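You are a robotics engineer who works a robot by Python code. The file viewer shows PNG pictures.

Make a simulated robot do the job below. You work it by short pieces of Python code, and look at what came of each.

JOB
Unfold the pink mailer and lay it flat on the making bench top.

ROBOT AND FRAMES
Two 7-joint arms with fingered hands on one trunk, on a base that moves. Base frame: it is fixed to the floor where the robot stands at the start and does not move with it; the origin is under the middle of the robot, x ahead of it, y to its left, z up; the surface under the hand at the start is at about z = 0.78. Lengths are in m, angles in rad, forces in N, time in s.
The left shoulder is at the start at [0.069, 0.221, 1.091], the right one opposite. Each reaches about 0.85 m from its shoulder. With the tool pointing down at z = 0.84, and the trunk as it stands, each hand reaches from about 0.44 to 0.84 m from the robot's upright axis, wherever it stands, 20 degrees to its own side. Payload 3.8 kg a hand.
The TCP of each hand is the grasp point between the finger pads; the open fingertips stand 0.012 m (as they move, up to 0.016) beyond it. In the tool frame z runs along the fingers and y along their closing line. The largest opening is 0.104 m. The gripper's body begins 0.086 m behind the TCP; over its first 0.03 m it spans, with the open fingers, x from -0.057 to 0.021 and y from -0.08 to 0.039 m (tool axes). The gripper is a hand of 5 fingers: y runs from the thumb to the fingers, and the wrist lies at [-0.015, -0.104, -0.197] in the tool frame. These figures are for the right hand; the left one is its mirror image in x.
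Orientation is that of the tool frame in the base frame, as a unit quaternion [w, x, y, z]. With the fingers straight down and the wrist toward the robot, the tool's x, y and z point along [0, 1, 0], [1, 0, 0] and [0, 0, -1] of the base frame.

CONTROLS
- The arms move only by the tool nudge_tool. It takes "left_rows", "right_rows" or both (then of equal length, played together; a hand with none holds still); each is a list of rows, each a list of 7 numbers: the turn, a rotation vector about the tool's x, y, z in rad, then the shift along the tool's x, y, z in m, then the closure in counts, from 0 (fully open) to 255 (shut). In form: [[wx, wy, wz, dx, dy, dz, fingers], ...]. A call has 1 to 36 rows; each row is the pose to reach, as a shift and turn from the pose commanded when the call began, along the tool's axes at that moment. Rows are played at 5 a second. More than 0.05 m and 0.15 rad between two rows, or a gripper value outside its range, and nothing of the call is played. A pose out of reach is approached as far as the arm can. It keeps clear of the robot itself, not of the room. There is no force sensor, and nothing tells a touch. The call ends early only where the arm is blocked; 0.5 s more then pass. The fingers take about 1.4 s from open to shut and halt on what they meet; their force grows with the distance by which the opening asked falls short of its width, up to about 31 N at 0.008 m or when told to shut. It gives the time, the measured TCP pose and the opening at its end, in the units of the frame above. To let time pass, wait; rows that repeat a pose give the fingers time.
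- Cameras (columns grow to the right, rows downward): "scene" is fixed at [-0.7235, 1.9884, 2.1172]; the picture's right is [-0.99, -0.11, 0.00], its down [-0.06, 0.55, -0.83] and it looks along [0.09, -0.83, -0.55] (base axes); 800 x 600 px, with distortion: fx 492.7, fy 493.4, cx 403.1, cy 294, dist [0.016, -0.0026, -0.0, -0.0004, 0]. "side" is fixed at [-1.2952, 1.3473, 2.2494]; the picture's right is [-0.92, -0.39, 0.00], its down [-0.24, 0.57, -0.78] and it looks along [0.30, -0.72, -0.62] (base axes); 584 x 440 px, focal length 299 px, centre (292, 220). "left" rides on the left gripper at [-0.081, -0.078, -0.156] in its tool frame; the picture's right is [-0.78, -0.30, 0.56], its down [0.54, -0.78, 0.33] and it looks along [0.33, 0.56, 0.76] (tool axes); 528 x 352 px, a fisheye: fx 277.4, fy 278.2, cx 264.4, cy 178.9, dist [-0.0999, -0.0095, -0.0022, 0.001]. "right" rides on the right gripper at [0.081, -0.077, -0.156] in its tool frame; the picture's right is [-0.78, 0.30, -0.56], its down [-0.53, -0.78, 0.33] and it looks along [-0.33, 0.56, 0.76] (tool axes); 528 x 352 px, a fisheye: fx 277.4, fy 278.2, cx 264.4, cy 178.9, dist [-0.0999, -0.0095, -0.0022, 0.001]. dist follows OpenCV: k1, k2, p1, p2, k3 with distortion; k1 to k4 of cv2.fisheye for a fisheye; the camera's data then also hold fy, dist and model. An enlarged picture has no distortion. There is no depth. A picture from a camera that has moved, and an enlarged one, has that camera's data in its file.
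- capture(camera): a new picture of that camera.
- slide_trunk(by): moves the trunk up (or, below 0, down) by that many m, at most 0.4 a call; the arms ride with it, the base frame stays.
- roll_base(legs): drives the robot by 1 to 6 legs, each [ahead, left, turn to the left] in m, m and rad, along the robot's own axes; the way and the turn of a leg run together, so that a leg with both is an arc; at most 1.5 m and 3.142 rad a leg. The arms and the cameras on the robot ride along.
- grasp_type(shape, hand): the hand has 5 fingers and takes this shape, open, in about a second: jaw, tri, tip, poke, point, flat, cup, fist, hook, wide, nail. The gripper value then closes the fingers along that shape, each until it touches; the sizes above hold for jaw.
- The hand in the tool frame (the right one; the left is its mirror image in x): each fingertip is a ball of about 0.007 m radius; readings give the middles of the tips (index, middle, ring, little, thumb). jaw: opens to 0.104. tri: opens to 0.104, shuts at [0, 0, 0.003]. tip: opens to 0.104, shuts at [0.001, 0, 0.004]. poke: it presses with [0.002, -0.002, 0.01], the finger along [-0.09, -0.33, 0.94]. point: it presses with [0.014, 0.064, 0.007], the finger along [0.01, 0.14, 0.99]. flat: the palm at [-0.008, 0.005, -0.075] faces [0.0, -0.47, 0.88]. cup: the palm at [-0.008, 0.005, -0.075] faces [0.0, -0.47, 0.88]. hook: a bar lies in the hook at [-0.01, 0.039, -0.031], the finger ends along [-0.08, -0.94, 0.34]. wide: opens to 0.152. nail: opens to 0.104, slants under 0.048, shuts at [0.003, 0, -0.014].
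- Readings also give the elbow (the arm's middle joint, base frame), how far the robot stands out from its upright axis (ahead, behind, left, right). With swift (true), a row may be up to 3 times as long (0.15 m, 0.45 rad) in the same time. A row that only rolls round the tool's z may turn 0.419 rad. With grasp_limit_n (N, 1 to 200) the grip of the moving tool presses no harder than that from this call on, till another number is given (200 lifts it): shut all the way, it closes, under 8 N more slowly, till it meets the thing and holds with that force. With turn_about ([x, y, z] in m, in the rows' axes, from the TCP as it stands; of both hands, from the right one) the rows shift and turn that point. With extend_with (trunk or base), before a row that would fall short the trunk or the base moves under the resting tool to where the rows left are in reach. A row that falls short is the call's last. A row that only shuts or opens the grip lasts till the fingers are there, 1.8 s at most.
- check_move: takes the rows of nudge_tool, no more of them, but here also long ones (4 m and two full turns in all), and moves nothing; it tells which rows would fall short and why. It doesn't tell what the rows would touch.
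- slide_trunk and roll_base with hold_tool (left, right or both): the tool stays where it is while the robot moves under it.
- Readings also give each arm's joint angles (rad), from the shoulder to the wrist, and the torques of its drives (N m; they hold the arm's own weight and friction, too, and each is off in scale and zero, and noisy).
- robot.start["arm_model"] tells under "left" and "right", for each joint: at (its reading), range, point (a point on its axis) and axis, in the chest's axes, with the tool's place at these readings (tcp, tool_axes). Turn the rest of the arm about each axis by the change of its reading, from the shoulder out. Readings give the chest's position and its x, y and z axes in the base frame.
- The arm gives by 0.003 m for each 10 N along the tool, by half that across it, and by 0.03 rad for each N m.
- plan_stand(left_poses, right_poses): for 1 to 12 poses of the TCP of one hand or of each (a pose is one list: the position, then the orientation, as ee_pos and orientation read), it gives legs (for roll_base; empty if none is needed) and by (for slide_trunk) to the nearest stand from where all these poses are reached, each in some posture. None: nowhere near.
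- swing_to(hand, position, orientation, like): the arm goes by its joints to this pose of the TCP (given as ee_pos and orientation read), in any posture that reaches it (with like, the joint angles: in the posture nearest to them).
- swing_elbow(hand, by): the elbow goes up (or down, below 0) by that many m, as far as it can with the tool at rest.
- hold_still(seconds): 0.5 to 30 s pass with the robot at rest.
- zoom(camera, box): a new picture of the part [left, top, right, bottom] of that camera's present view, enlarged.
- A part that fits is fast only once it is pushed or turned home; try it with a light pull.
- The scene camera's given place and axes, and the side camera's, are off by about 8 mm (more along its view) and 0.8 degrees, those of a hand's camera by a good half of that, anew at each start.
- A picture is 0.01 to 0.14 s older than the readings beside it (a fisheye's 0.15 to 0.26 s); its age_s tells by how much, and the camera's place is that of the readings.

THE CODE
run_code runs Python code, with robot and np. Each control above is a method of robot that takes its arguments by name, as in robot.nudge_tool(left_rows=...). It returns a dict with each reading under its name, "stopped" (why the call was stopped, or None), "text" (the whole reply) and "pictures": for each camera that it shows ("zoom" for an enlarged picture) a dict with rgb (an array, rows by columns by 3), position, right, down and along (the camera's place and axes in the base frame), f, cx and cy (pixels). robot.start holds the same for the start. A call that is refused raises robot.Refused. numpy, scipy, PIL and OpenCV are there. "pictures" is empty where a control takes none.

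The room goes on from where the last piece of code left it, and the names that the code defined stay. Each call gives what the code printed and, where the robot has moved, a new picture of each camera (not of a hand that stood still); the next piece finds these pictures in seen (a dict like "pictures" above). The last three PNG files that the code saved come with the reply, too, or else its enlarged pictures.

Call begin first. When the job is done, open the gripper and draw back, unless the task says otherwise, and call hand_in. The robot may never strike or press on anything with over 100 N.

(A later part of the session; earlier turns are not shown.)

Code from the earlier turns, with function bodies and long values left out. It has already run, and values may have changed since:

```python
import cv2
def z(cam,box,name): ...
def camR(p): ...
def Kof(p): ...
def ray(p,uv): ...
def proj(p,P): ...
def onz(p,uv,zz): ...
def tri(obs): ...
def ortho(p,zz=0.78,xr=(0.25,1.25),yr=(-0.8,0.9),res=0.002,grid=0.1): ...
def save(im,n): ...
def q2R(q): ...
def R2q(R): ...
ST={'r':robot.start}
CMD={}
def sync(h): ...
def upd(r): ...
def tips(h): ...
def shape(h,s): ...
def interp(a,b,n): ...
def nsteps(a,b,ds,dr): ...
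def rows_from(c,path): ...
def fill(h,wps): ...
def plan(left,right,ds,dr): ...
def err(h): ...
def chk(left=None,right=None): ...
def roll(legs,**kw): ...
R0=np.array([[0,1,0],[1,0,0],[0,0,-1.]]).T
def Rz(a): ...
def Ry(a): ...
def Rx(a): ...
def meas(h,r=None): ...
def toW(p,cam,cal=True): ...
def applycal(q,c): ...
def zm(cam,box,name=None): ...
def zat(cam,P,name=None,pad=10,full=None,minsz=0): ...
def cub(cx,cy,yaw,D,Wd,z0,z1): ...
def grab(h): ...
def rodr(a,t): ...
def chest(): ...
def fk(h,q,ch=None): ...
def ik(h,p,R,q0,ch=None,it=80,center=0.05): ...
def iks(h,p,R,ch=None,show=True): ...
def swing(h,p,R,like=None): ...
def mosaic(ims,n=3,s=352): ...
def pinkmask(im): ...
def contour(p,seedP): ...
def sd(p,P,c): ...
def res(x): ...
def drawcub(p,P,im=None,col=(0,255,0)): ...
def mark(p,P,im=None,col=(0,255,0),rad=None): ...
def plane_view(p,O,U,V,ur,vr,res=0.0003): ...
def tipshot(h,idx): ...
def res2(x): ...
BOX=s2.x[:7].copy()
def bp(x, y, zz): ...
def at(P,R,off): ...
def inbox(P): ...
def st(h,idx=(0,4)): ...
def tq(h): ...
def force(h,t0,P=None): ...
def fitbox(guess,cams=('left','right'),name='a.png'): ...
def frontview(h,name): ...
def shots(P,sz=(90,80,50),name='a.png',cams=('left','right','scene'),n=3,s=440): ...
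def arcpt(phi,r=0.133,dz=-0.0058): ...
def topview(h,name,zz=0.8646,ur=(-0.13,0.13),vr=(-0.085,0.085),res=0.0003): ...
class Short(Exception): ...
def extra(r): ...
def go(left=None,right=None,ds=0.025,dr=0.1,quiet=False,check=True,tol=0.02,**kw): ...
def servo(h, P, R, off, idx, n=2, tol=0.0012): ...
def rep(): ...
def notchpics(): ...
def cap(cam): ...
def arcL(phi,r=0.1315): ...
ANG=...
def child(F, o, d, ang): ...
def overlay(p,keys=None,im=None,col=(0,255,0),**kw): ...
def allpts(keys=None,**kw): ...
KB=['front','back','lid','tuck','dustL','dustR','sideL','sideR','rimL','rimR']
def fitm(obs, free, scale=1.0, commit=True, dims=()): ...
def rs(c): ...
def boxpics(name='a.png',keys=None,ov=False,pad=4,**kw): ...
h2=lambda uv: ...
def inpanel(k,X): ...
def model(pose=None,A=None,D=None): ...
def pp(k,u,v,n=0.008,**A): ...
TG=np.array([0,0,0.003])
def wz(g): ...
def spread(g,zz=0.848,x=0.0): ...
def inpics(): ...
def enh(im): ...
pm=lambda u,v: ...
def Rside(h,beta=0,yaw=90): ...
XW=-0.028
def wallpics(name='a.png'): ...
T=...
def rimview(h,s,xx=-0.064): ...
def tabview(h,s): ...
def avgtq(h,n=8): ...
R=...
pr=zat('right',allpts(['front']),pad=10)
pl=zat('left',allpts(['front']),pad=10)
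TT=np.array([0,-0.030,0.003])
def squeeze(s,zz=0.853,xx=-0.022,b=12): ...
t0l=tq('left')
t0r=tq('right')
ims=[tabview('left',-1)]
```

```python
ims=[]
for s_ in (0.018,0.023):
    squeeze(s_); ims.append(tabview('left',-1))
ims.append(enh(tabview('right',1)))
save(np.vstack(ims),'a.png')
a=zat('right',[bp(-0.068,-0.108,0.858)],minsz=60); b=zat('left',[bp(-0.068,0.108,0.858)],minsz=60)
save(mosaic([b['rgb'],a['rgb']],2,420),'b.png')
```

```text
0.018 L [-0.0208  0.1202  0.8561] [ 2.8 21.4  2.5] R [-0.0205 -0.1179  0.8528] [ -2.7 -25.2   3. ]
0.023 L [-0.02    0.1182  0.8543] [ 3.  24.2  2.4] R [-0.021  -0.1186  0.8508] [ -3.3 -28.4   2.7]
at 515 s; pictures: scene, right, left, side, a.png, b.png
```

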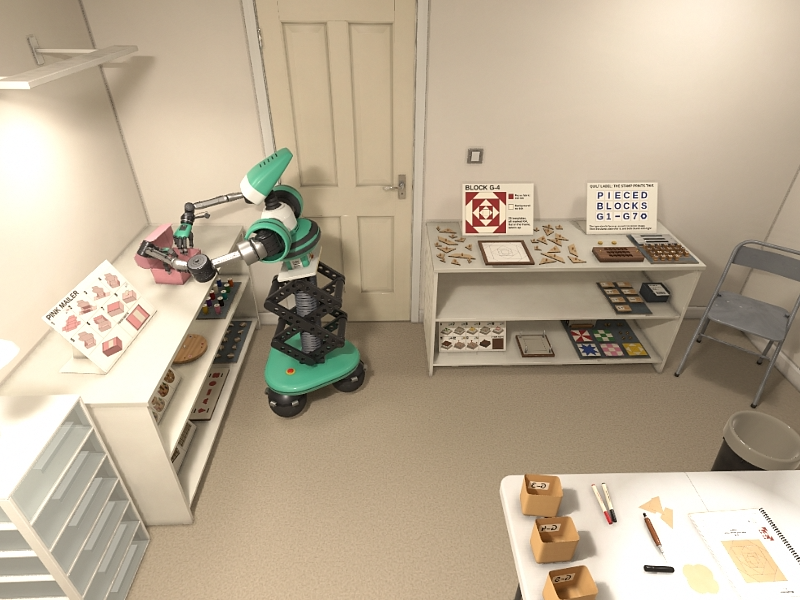

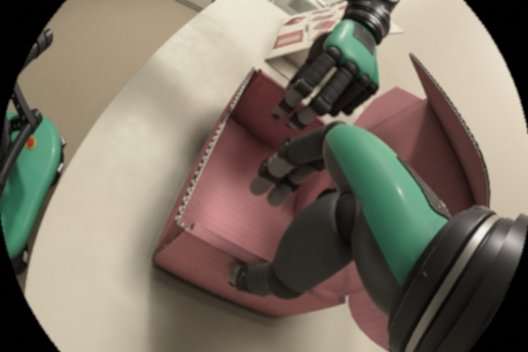

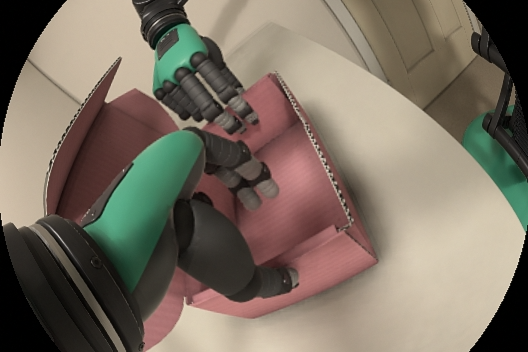

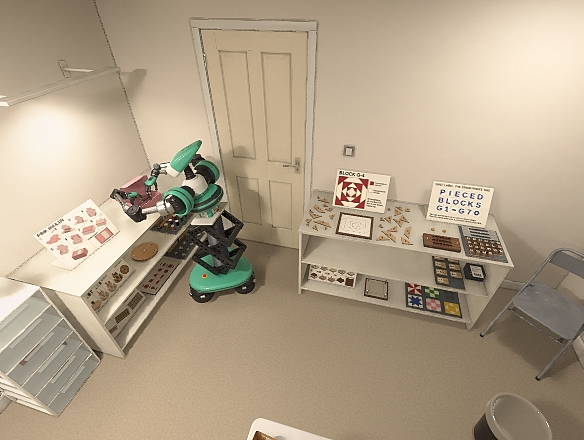

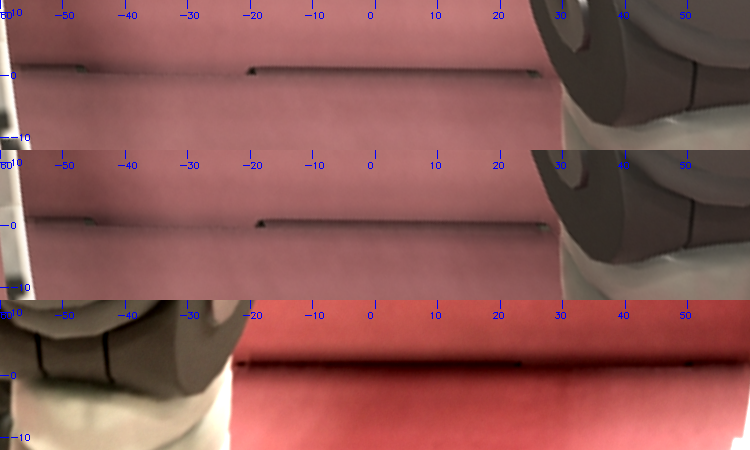

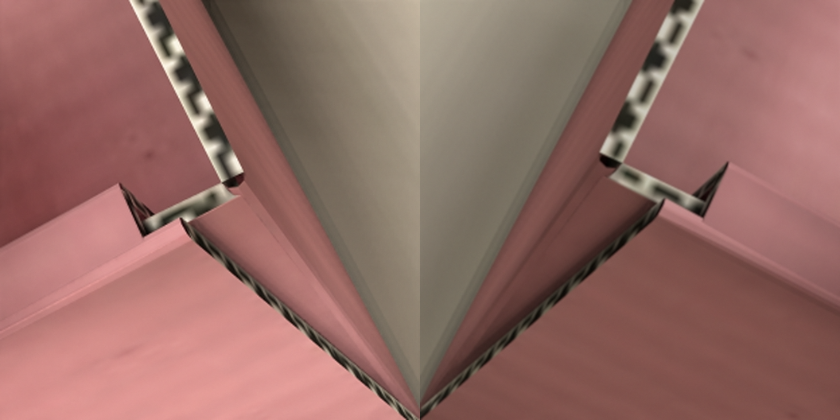

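```python
squeeze(0.012); squeeze(-0.004)
go(right=[at(bp(XW,-0.109,0.853),Rside('right',12),TG),at(bp(XW,-0.109,0.89),Rside('right',12),TG),at(bp(-0.05,-0.22,0.93),Rside('right',12,60),TG)],left=[at(bp(XW,0.109,0.853),Rside('left',12),TG),at(bp(XW,0.109,0.89),Rside('left',12),TG)],ds=0.02)
Rv=Rz(BOX[2]-65)@R0
go(left=[at(bp(-0.005,0.0,0.89),Rv,TG)+(235,),at(bp(0.0,-0.02,0.815),Rv,TG)],ds=0.015)
p=zat('left',[bp(x_,-0.104,z_) for x_ in(-0.055,0.0) for z_ in (0.78,0.79)],pad=2)
print(inbox(p['position']))
save(cv2.resize(enh(p['rgb']),(1000,1000),interpolation=cv2.INTER_CUBIC),'a.png')
```

```text
0.012 L [-0.0206  0.1193  0.8535] [ 3.5 16.8  0.7] R [-0.0198 -0.1196  0.8515] [ -2.2 -20.5   2.4]
left p [ 0.6133 -0.0256  0.8947] err [-0.2  0.   1.8] [-0.3 -0.3 -0.1] w 0.0416
right p [ 0.5507 -0.352   0.934 ] err [-3.1 -0.9  1.1] [-0.1  0.1 -0.3] w 0.0418
left p [ 0.6261 -0.1587  0.8199] err [-0.5 -1.1  1.9] [-0.1  0.1  0. ] w 0.0082
[-0.1039  0.0195  0.9779]
at 524 s; pictures: scene, right, left, side, a.png
```

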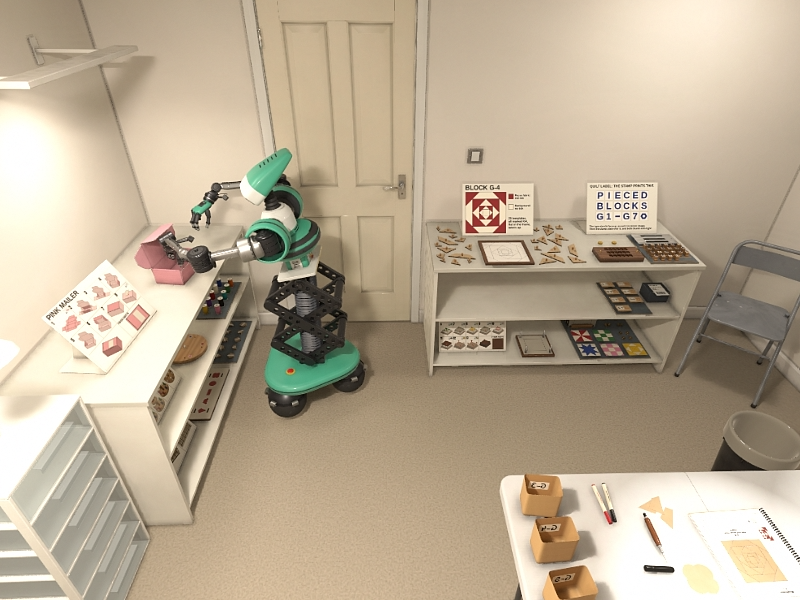

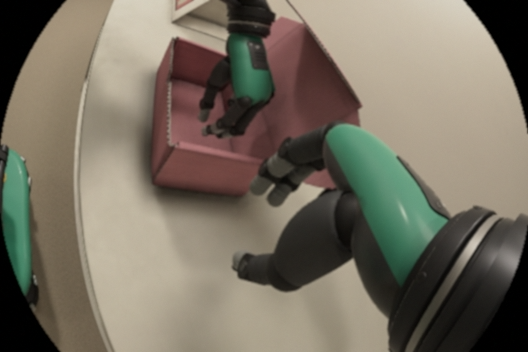

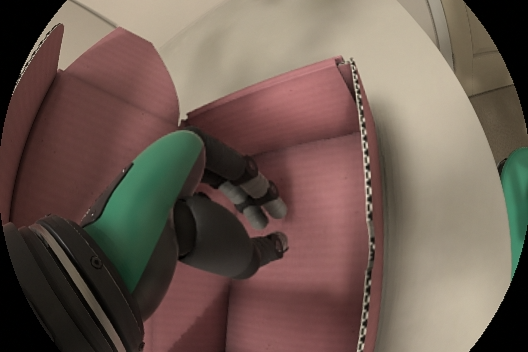

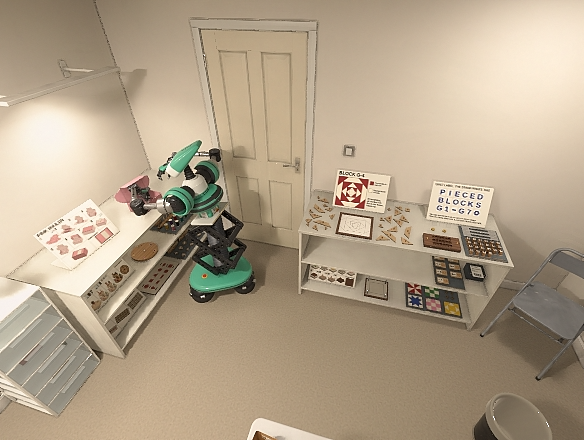

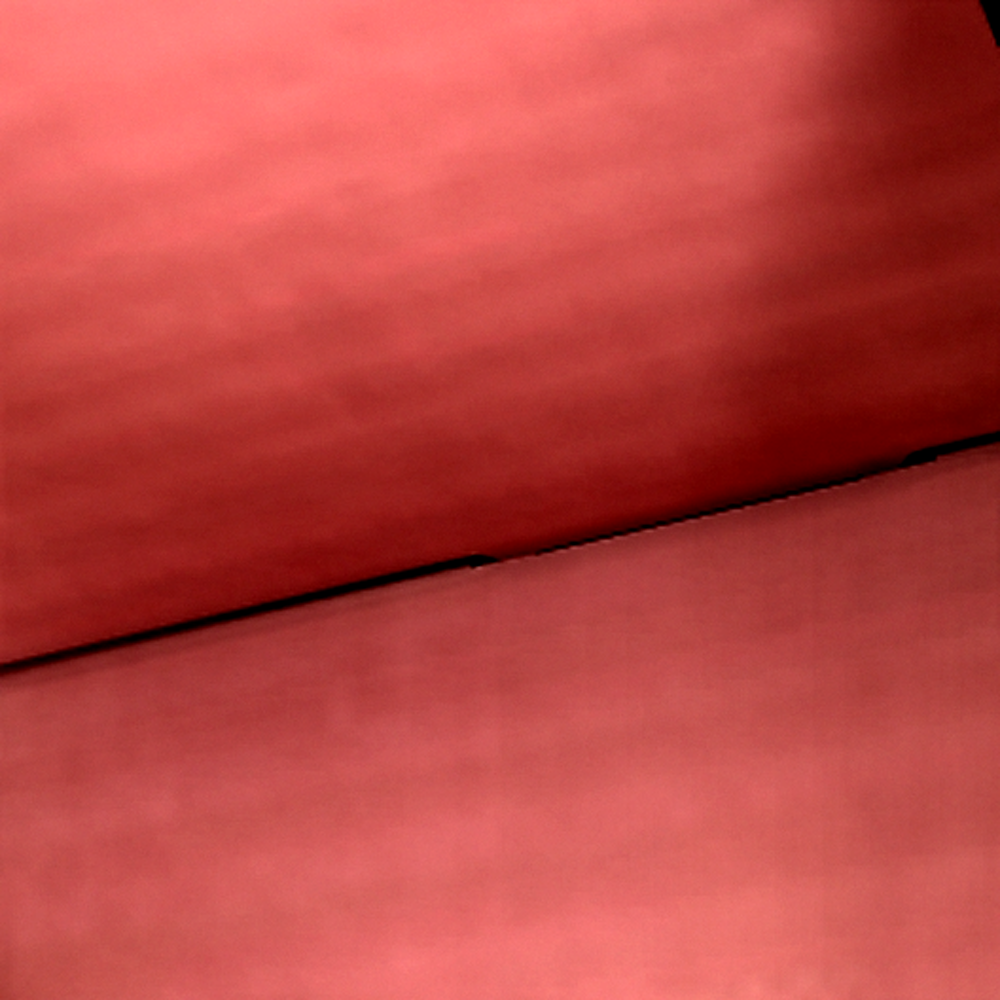

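```python
ps={c:cap(c) for c in ('scene','left','right')}
save(ps['left']['rgb'],'a.png'); save(ps['right']['rgb'],'b.png')
p=zat('scene',allpts(KB),'c.png',pad=25)
```

```text
at 524 s; pictures: a.png, b.png, c.png
```

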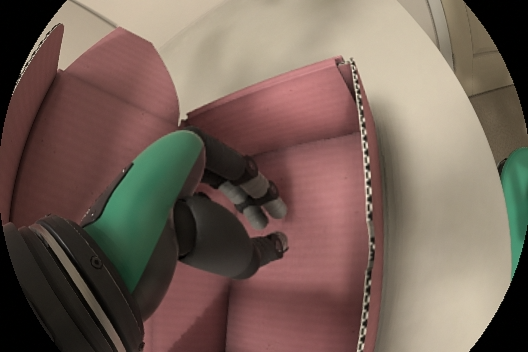

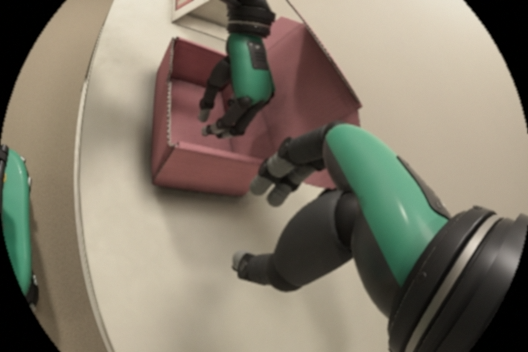

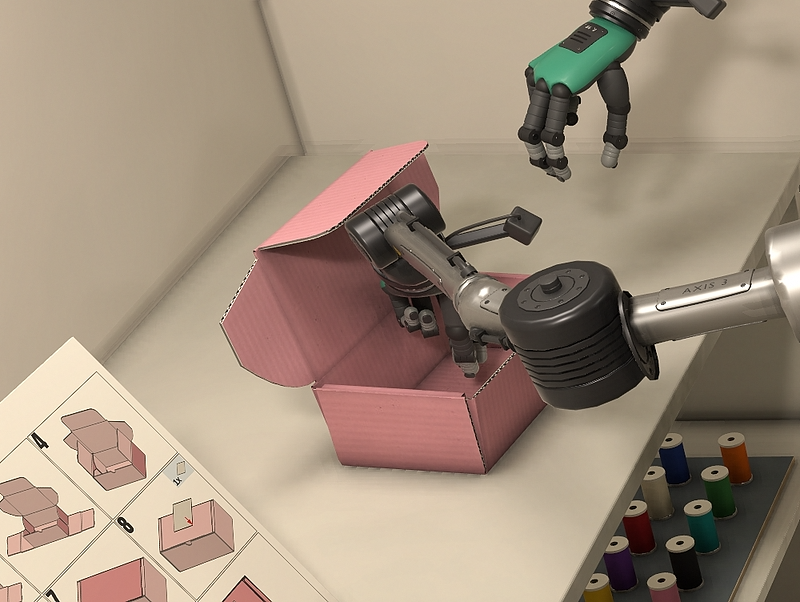

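```python
save(ps['scene']['rgb'],'a.png')
p=zm('scene',[0,0,400,300],'b.png')
s=robot.capture(camera='side')['pictures']['side']; save(cv2.resize(s['rgb'],None,fx=1.5,fy=1.5),'c.png')
```

```text
at 524 s; pictures: a.png, b.png, c.png
```

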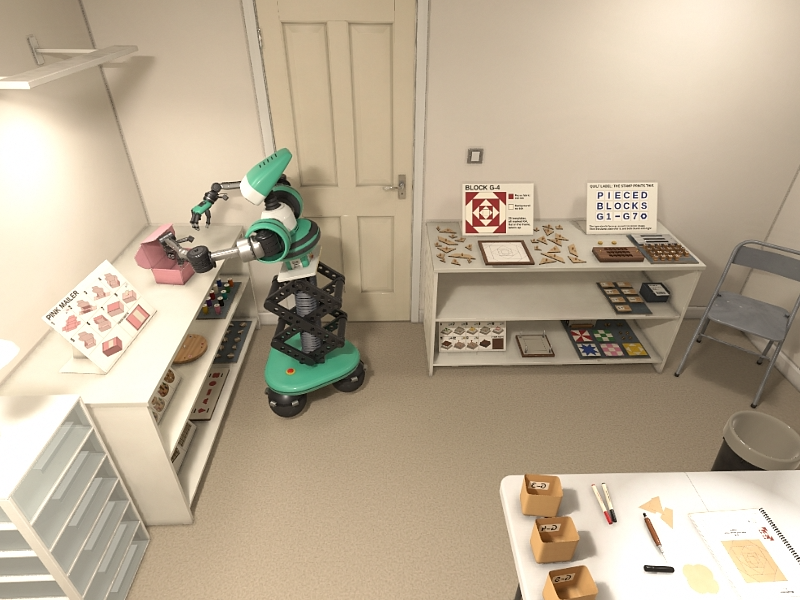

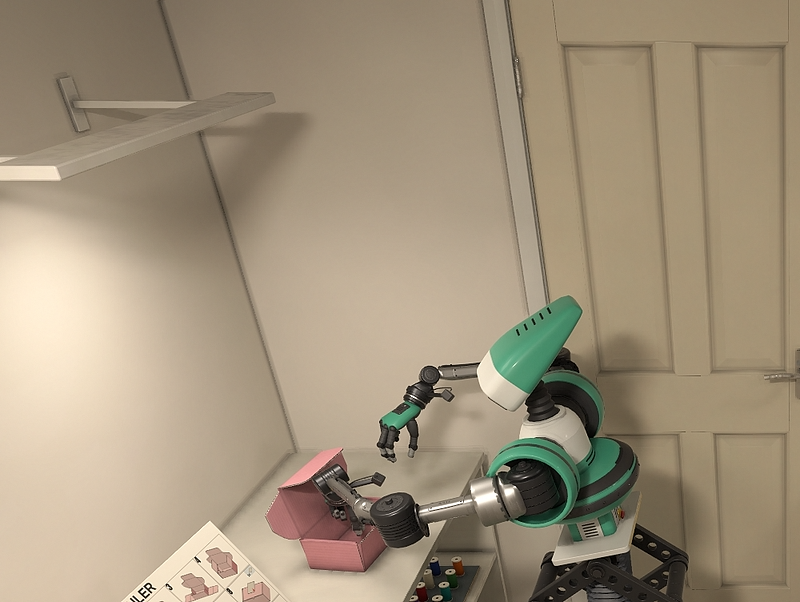

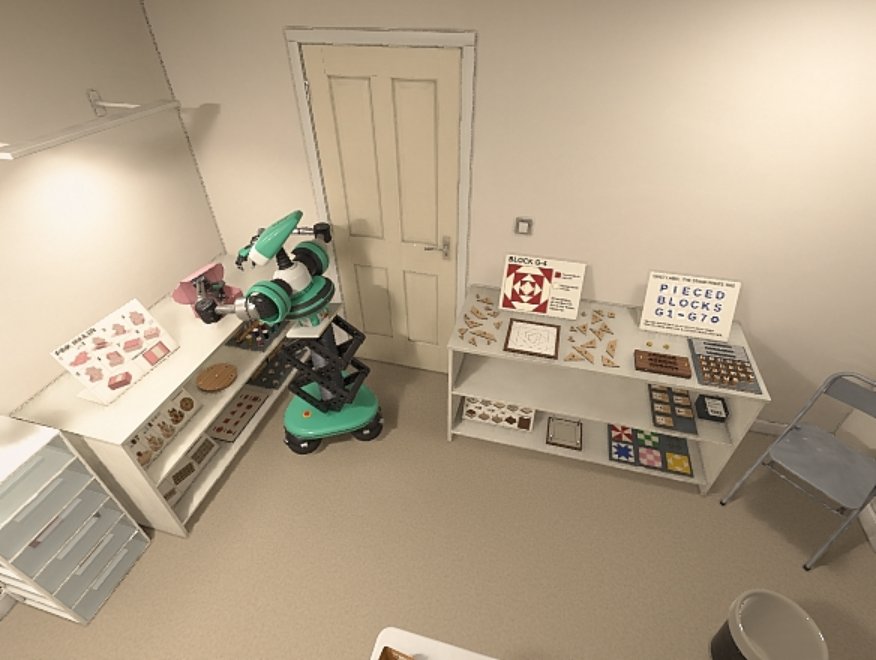

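```python
p=zm('scene',[40,255,160,375],'a.png')
p=zm('scene',[55,300,115,345],'b.png')
p=zm('scene',[85,270,145,330],'c.png')
```

```text
at 524 s; pictures: a.png, b.png, c.png
```

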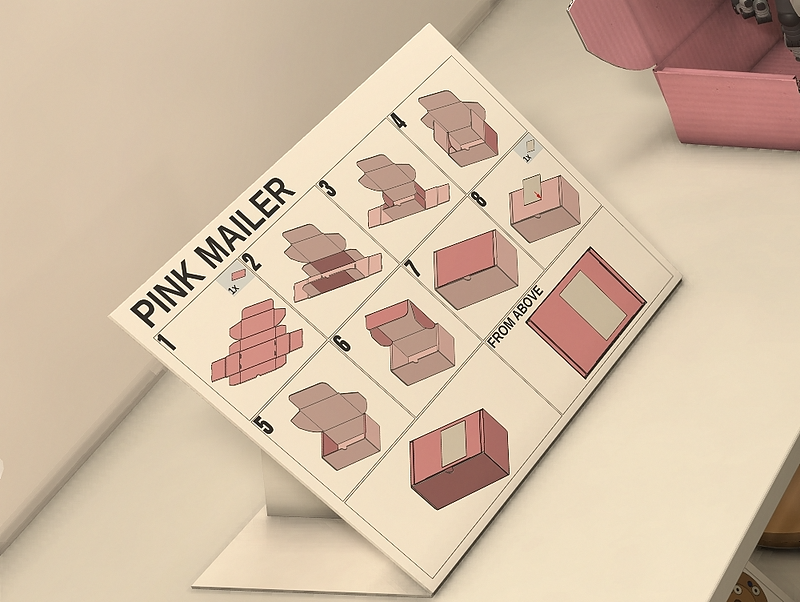

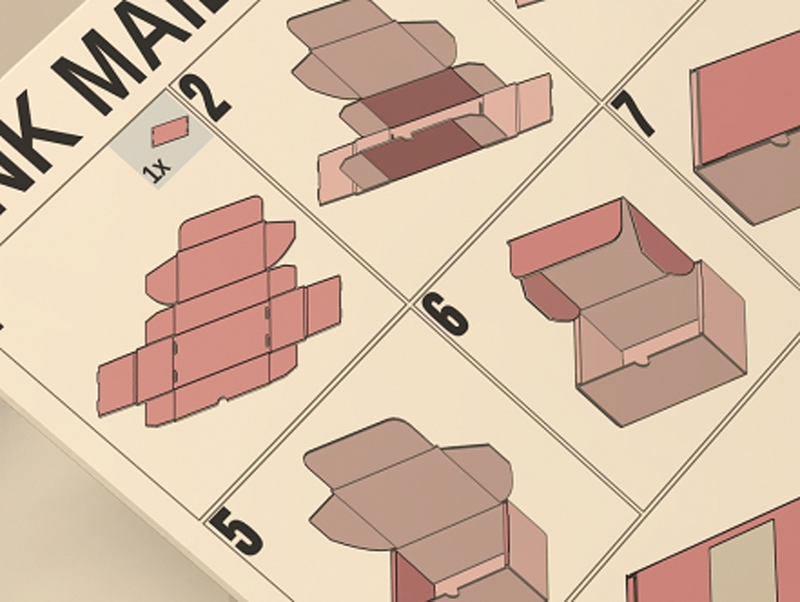

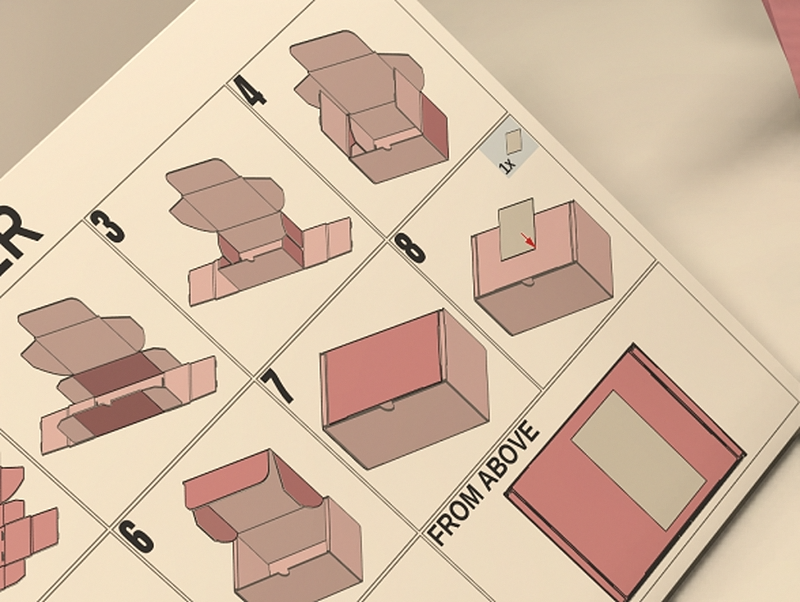

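```python
p,R=CMD['left']
print(p,R)
go(left=[(p+[0,0,0.08],R,235),(p+[-0.05,0.03,0.11],R,235)])
shape('right','nail')
p,R=CMD['right'][:2]
go(right=[(p,R,170)])
print(np.round(ST['r']['right_fingertips'],4), ST['r']['right_width'])
T=tips('right')
a=zat('right',T[[0,4]],'a.png',pad=20,minsz=90)
try: b=zat('left',T[[0,4]],'b.png',pad=15,minsz=70)
except Exception as e: print(e)
c=zat('scene',T[[0,4]],'c.png',pad=8,minsz=30)
```

```text
Traceback (most recent call last):
  File "code88", line 1, in <module>
    p,R=CMD['left']
    ^^^
ValueError: too many values to unpack (expected 2)
at 524 s; pictures: none, as the robot has not moved
```

```python
p,R=CMD['left'][:2]
print(p,R)
go(left=[(p+[0,0,0.08],R,235),(p+[-0.05,0.03,0.11],R,235)])
shape('right','nail')
p,R=CMD['right'][:2]
go(right=[(p,R,170)])
print(np.round(ST['r']['right_fingertips'],4), ST['r']['right_width'])
T=tips('right')
a=zat('right',T[[0,4]],'a.png',pad=20,minsz=90)
try: b=zat('left',T[[0,4]],'b.png',pad=15,minsz=70)
except Exception as e: print(e)
c=zat('scene',T[[0,4]],'c.png',pad=8,minsz=30)
```

```text
[ 0.6266 -0.1576  0.818 ] [[ 0.9485  0.3169  0.    ]
 [ 0.3169 -0.9485  0.    ]
 [ 0.      0.     -1.    ]]
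left p [ 0.5755 -0.1269  0.9297] err [-1.2  0.7  1.7] [-0.1 -0.   0. ] w 0.0082
right p [ 0.5506 -0.3505  0.9321] err [-3.2  0.6 -0.8] [-0.2  0.1 -0.2] w 0.035
[[ 0.0021  0.0241 -0.0136]
 [-0.0087 -0.0038 -0.0468]
 [-0.0247 -0.007  -0.0548]
 [-0.036  -0.0076 -0.0618]
 [ 0.0025 -0.025  -0.0151]] 0.035
at 529 s; pictures: scene, right, left, side, a.png, b.png, c.png
```

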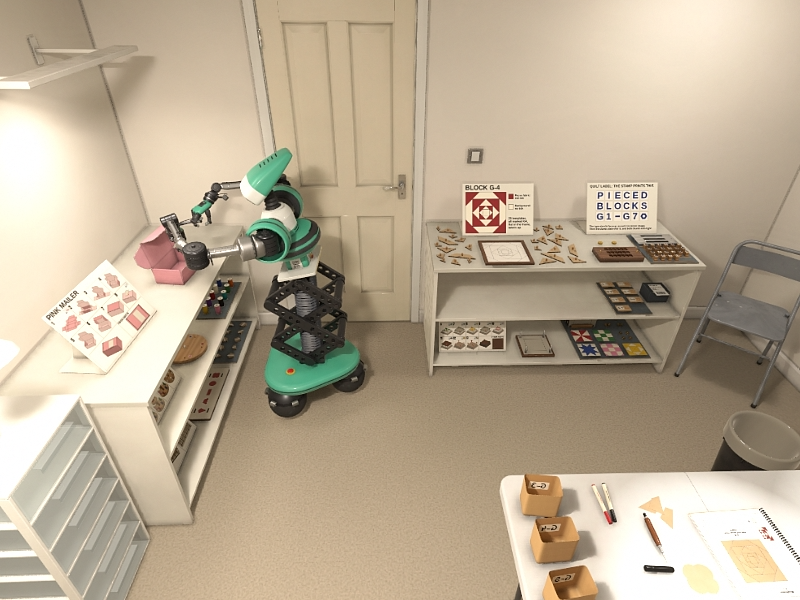

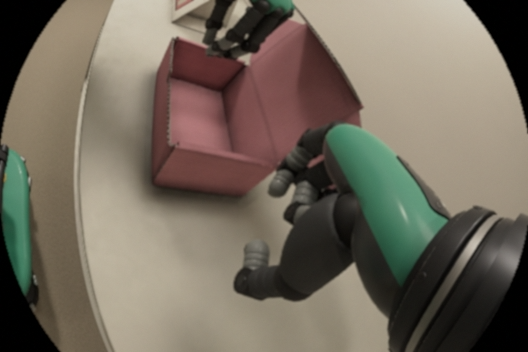

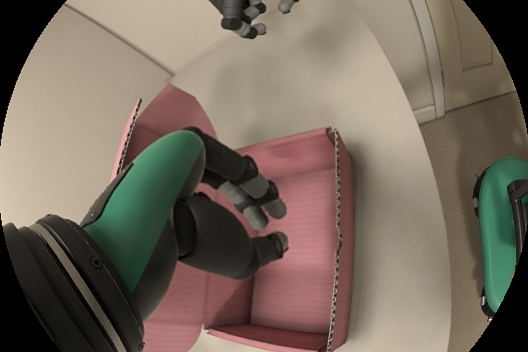

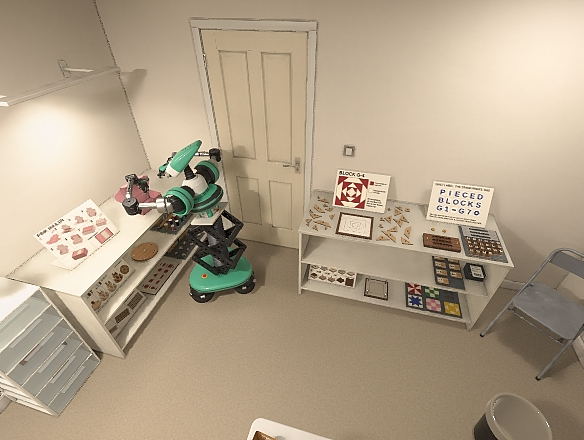

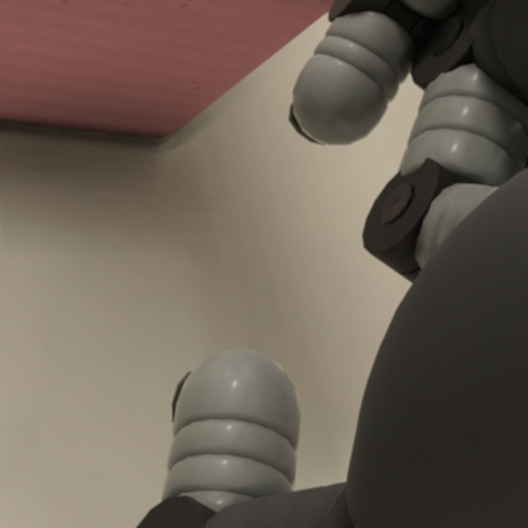

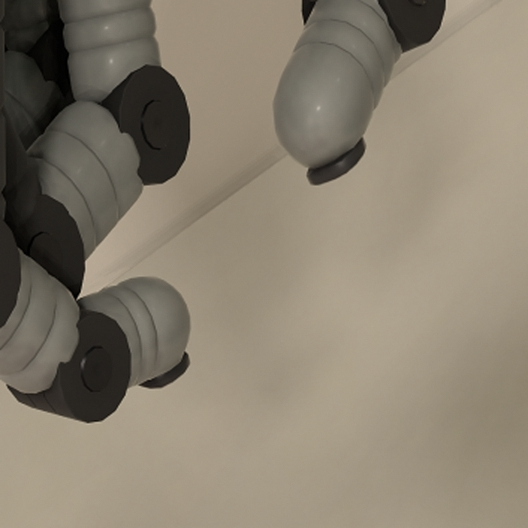

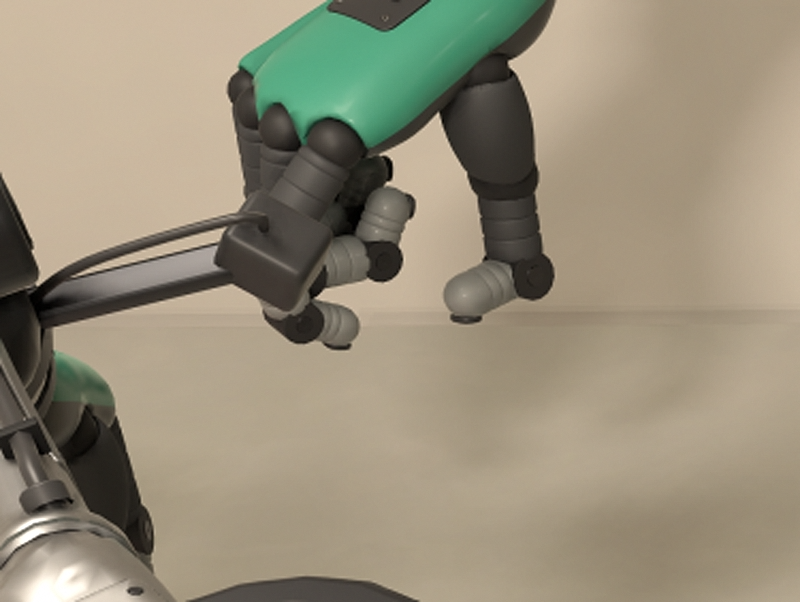

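```python
def Rpk(h,roll=30,pitch=10,yaw=None):
    s=1 if h=='right' else -1
    return Rz(BOX[2] if yaw is None else yaw)@Rx(s*roll)@Ry(-pitch)@R0
print(Rpk('right')[:,2],Rpk('left')[:,2])
p,R=CMD['left'][:2]
go(left=[at(bp(-0.05,0.10,0.94),Rpk('left'),TG)+(235,)])
shape('left','poke'); shape('right','poke')
for h in('left','right'): print(h,np.round(ST['r'][h+'_fingertips'],4),CMD[h][2])
```

```text
[ 0.2285  0.4695 -0.8529] [ 0.1166 -0.509  -0.8529]
left p [ 0.5897 -0.0309  0.9438] err [-0.5  0.2  1.2] [ 0.  -0.3 -0. ] w 0.0082
left [[-0.0022  0.0004  0.0024]
 [ 0.0088 -0.0042 -0.0475]
 [ 0.0249 -0.007  -0.0557]
 [ 0.0371 -0.0089 -0.0618]
 [-0.0064 -0.0034 -0.0412]] 0
right [[ 0.0024  0.0062  0.0041]
 [-0.009  -0.0034 -0.0442]
 [-0.025  -0.0071 -0.05  ]
 [-0.0384 -0.0076 -0.0571]
 [ 0.0108  0.0003 -0.0363]] 0
at 535 s; pictures: scene, right, left, side
```

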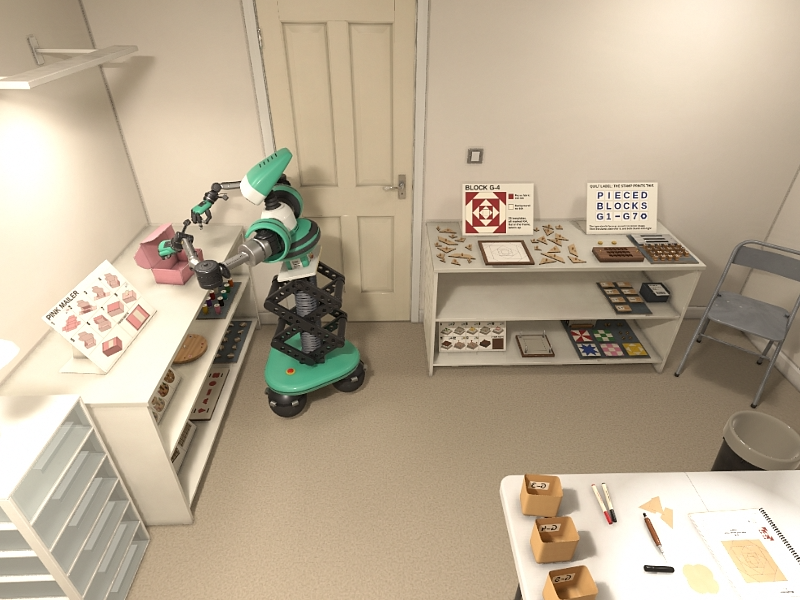

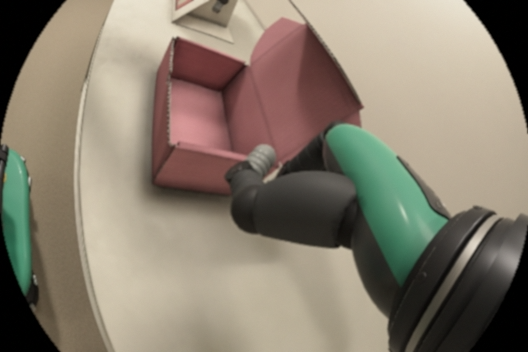

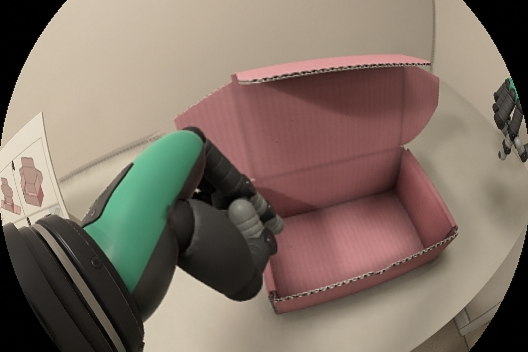

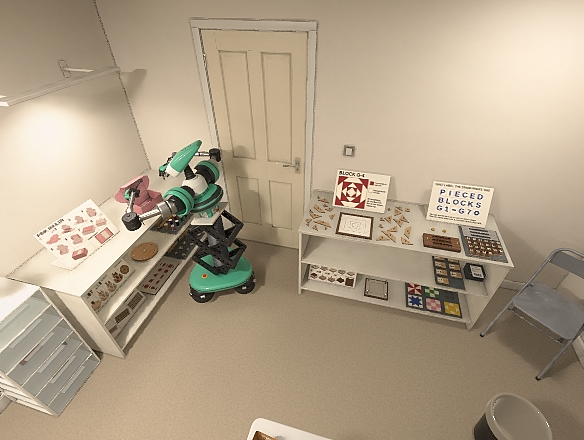

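```python
shape('right','jaw'); shape('right','poke'); upd(robot.hold_still(seconds=0.5))
for h in('left','right'): print(h,np.round(ST['r'][h+'_fingertips'],4)[[0,4]])
TK={'left':np.array([-0.002,0.0,0.003]),'right':np.array([0.002,0.0,0.003])}
SG={'left':1,'right':-1}
go(**{h:[at(bp(-0.035,SG[h]*0.145,0.92),Rpk(h),TK[h]),at(bp(-0.035,SG[h]*0.135,0.83),Rpk(h),TK[h])] for h in SG})
for h in SG: st(h)
shots([bp(-0.035,0.135,0.83),bp(-0.035,-0.135,0.83),bp(0.07,0,0.87)],sz=(90,90,60))
```

```text
left [[-0.0022  0.0004  0.0024]
 [-0.0064 -0.0034 -0.0412]]
right [[ 0.0014  0.0006  0.003 ]
 [ 0.0069 -0.0026 -0.0414]]
left p [0.6091 0.0047 0.8322] err [-0.3  1.   0.6] [ 0.1 -0.3 -0.1] w 0.0
right p [ 0.5761 -0.2701  0.831 ] err [-1.8  0.9 -0.6] [-0.3  0.2 -0.1] w 0.0
left tips(box) [-0.0351  0.1362  0.8313] [-0.0466  0.1536  0.87  ] err [-0.3  1.   0.6] [ 0.1 -0.3 -0.1] tq [10.93, 1.9, 5.86, 3.04, -0.48, 0.53, 0.01]
right tips(box) [-0.037  -0.1335  0.8298] [-0.0472 -0.152   0.8686] err [-1.8  0.9 -0.6] [-0.3  0.2 -0.1] tq [10.55, 3.21, 9.11, 0.92, -0.34, 0.19, -0.01]
at 543 s; pictures: scene, right, left, side, a.png
```

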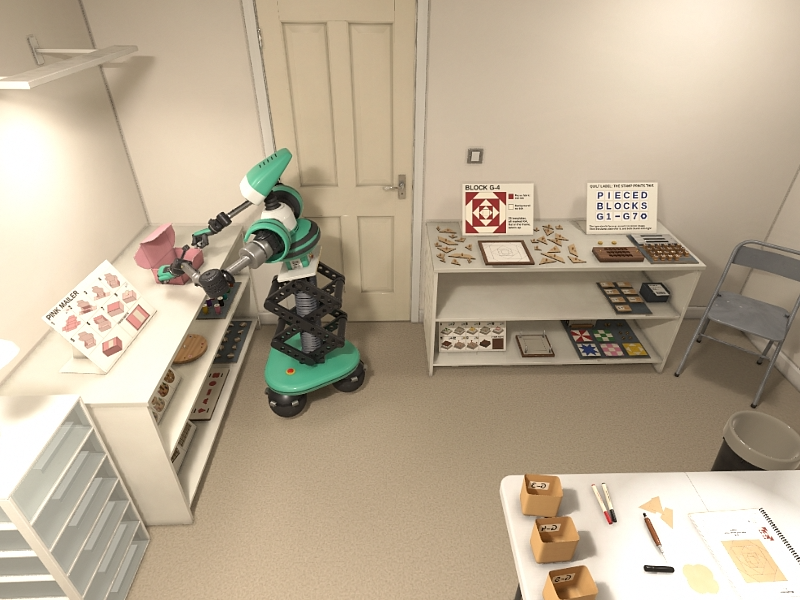

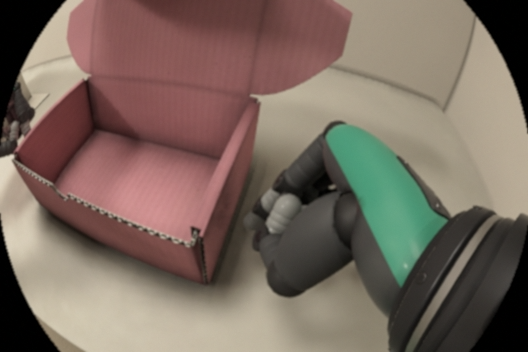

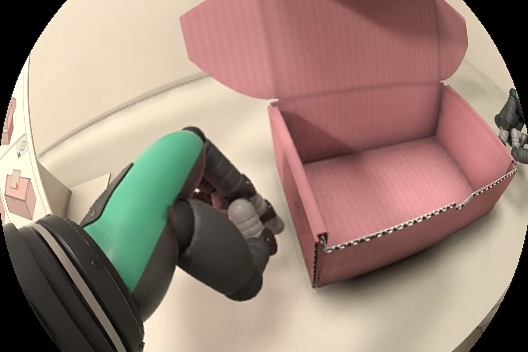

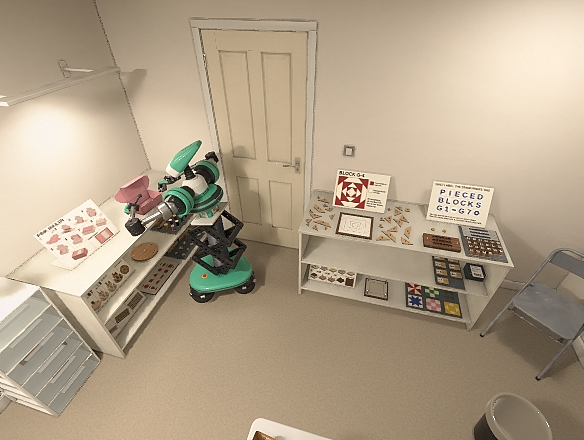

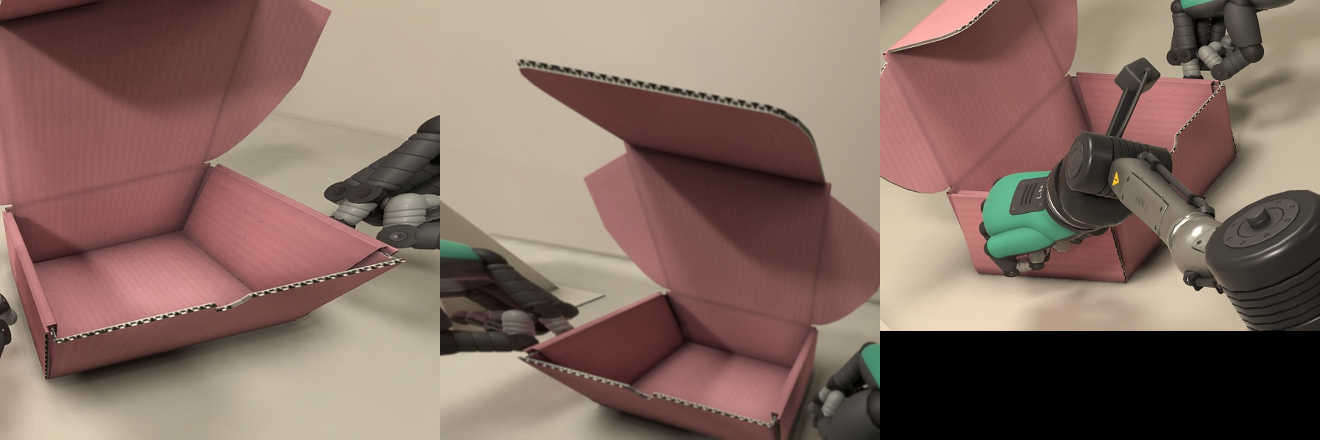

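```python
def tipP(h,th,y=0.1175,x0=0.0685):
    t=np.radians(th); x,z=-0.1035,0.05
    return bp(x0+x*np.cos(t)+z*np.sin(t),SG[h]*y-0.0012,0.78-x*np.sin(t)+z*np.cos(t))
go(**{h:[at(tipP(h,0,0.125),Rpk(h),TK[h])] for h in SG},ds=0.006,quiet=True)
T0={h:tq(h) for h in SG}
go(**{h:[at(tipP(h,0,0.117),Rpk(h),TK[h])] for h in SG},ds=0.003,quiet=True)
for h in SG: st(h,(0,)); print(force(h,T0[h]))
go(**{h:[at(tipP(h,t,0.117),Rpk(h),TK[h]) for t in range(5,46,5)] for h in SG},ds=0.01,quiet=True)
for h in SG: st(h,(0,))
```

```text
left tips(box) [-0.0337  0.1187  0.831 ] err [1.3 2.5 1.5] [ 0.2 -0.4  0.2] tq [9.96, -1.07, 5.81, 5.8, -0.11, 1.35, 0.19]
[ 1.6247  4.265  -0.2281]
right tips(box) [-0.0354 -0.1217  0.8307] err [-1.8 -3.3  0. ] [-0.4  0.1 -0.4] tq [10.98, -0.09, 9.61, 3.14, -0.02, 1.21, 0.1]
[ 0.1025 -5.0695 -0.0796]
left tips(box) [0.0346 0.1171 0.8894] err [-0.9  2.2  1. ] [ 0.3 -0.3  0.2] tq [12.58, -1.99, 6.65, 5.1, 0.05, 1.42, 0.22]
right tips(box) [ 0.0295 -0.1222  0.8882] err [-1.  -3.6 -1. ] [-0.4  0.1 -0.4] tq [11.92, -2.49, 10.24, 2.18, 0.16, 1.43, 0.11]
at 549 s; pictures: scene, right, left, side
```

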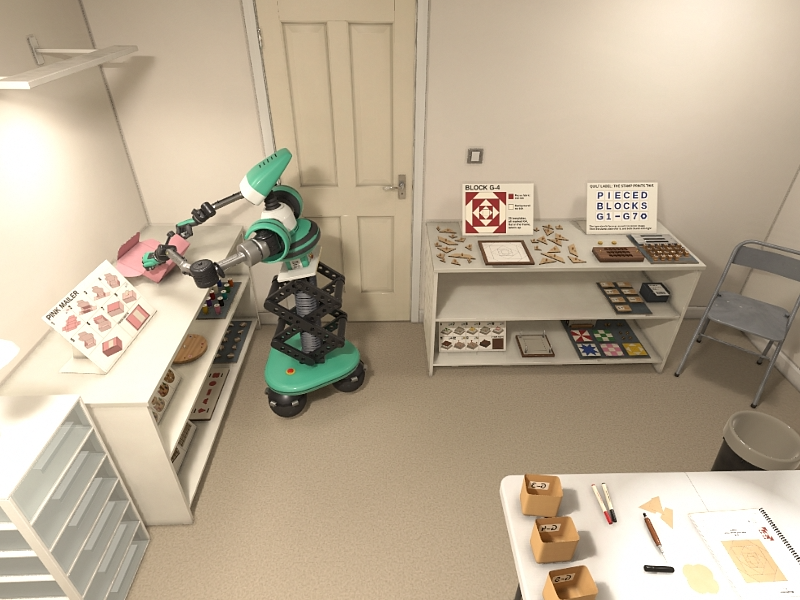

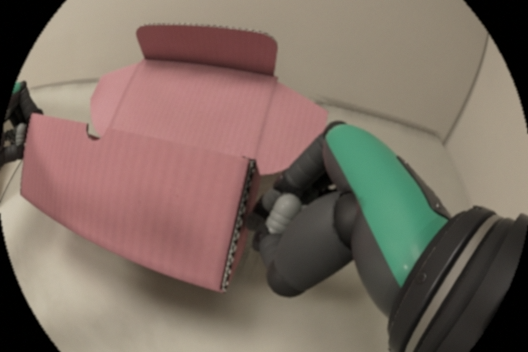

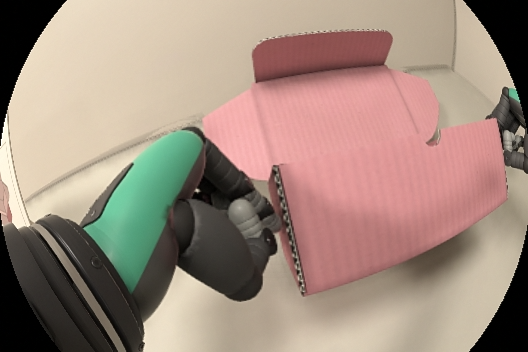

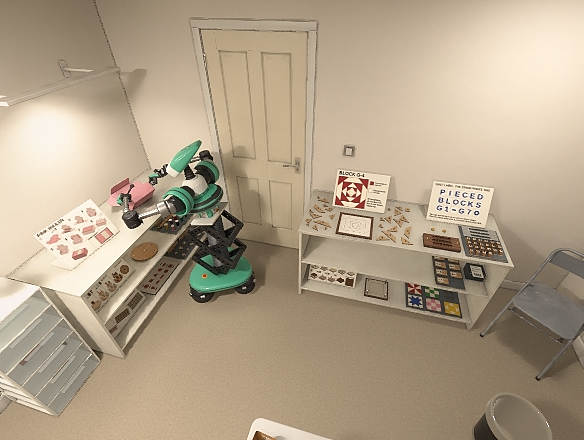

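```python
BOX0=np.array(BOX).copy()
_model1=model
TIP={'th':0.0}
def model(pose=None,A=None,D=None):
    Fr,P=_model1(pose,A,D)
    th=(A or {}).get('tip',ANG.get('tip',0.0))
    if abs(th)<1e-9: return Fr,P
    pose=BOX[:3] if pose is None else pose
    Rb=Rz(pose[2]); piv=Rb@np.array([0.0685,0,0])+[pose[0],pose[1],0.7797]
    Q=Rb@Ry(th)@Rb.T
    Fr={k:(Q@v[0],Q@(v[1]-piv)+piv) for k,v in Fr.items()}
    P={k:(v-piv)@Q.T+piv for k,v in P.items()}
    return Fr,P
ANG['tip']=55.
print(Ry(90)@[0,0,1])
p1=zat('scene',allpts(),pad=10); save(overlay(p1,KB),'a.png'); save(p1['rgb'],'b.png')
pl=cap('left'); save(overlay(pl,KB),'c.png')
```

```text
[1. 0. 0.]
at 550 s; pictures: scene, side, a.png, b.png, c.png
```

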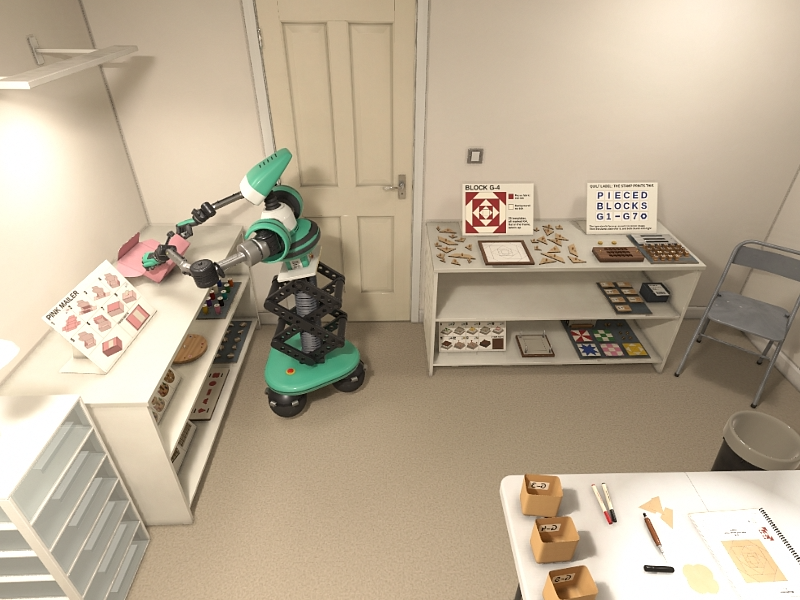

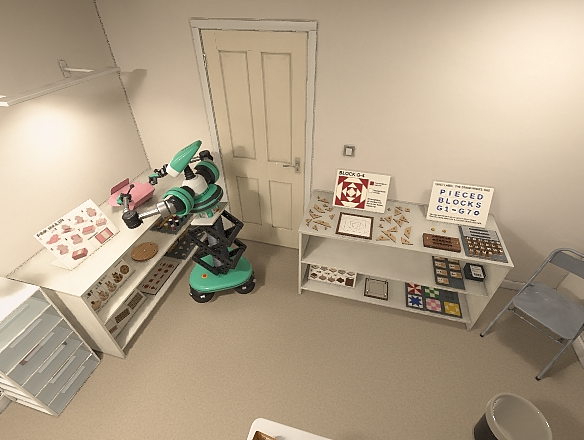

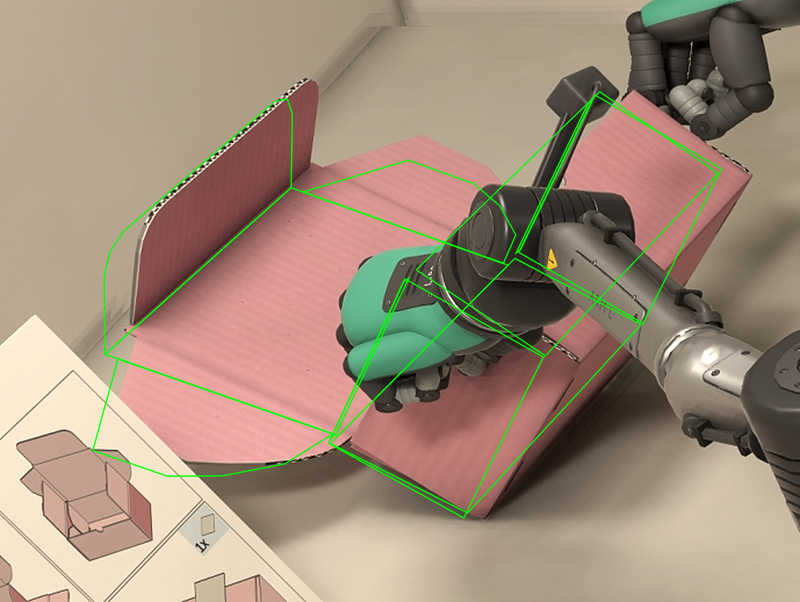

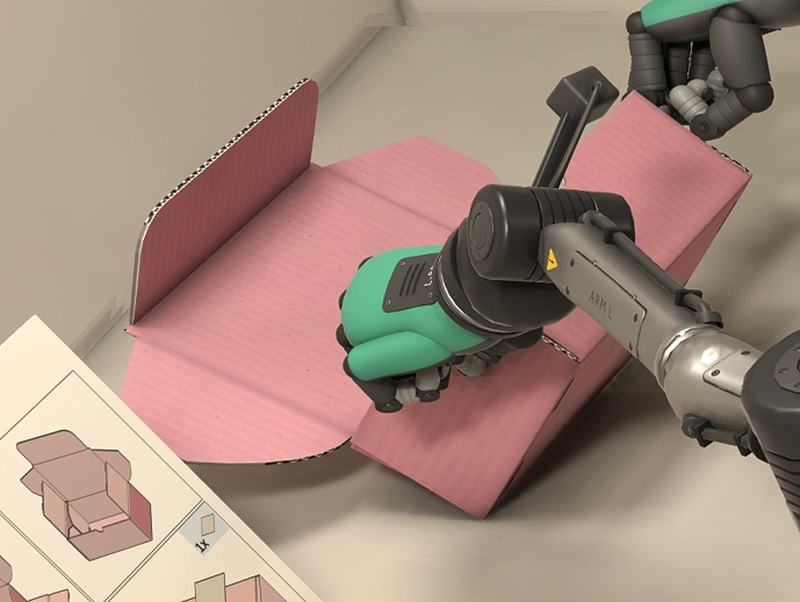

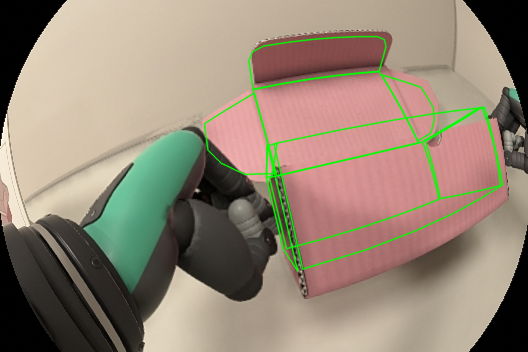

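```python
go(**{h:[at(tipP(h,t,0.117,x0=0.060),Rpk(h),TK[h]) for t in range(55,81,5)] for h in SG},ds=0.008,quiet=True)
for h in SG: st(h,(0,))
ANG['tip']=80.
p1=zat('scene',allpts(),pad=10); save(p1['rgb'],'a.png')
go(**{h:[at(tipP(h,80,0.126,x0=0.060),Rpk(h),TK[h])] for h in SG},ds=0.002,quiet=True)
go(**{h:[at(tipP(h,80,0.15,x0=0.060),Rpk(h),TK[h]),at(tipP(h,80,0.16,x0=-0.09),Rpk(h),TK[h])] for h in SG},quiet=True)
p1=zat('scene',allpts(),pad=10); save(p1['rgb'],'b.png')
```

```text
left tips(box) [0.0942 0.1188 0.8898] err [ 0.1  2.9 -0.2] [ 0.3 -0.3  0.2] tq [13.97, -2.14, 5.99, 6.28, 0.28, 1.31, 0.16]
right tips(box) [ 0.083  -0.1206  0.8921] err [ 0.2 -3.  -1.7] [-0.3  0.3 -0.3] tq [14.71, -1.96, 10.95, 2.24, 0.37, 1.47, 0.23]
at 558 s; pictures: scene, right, left, side, a.png, b.png
```

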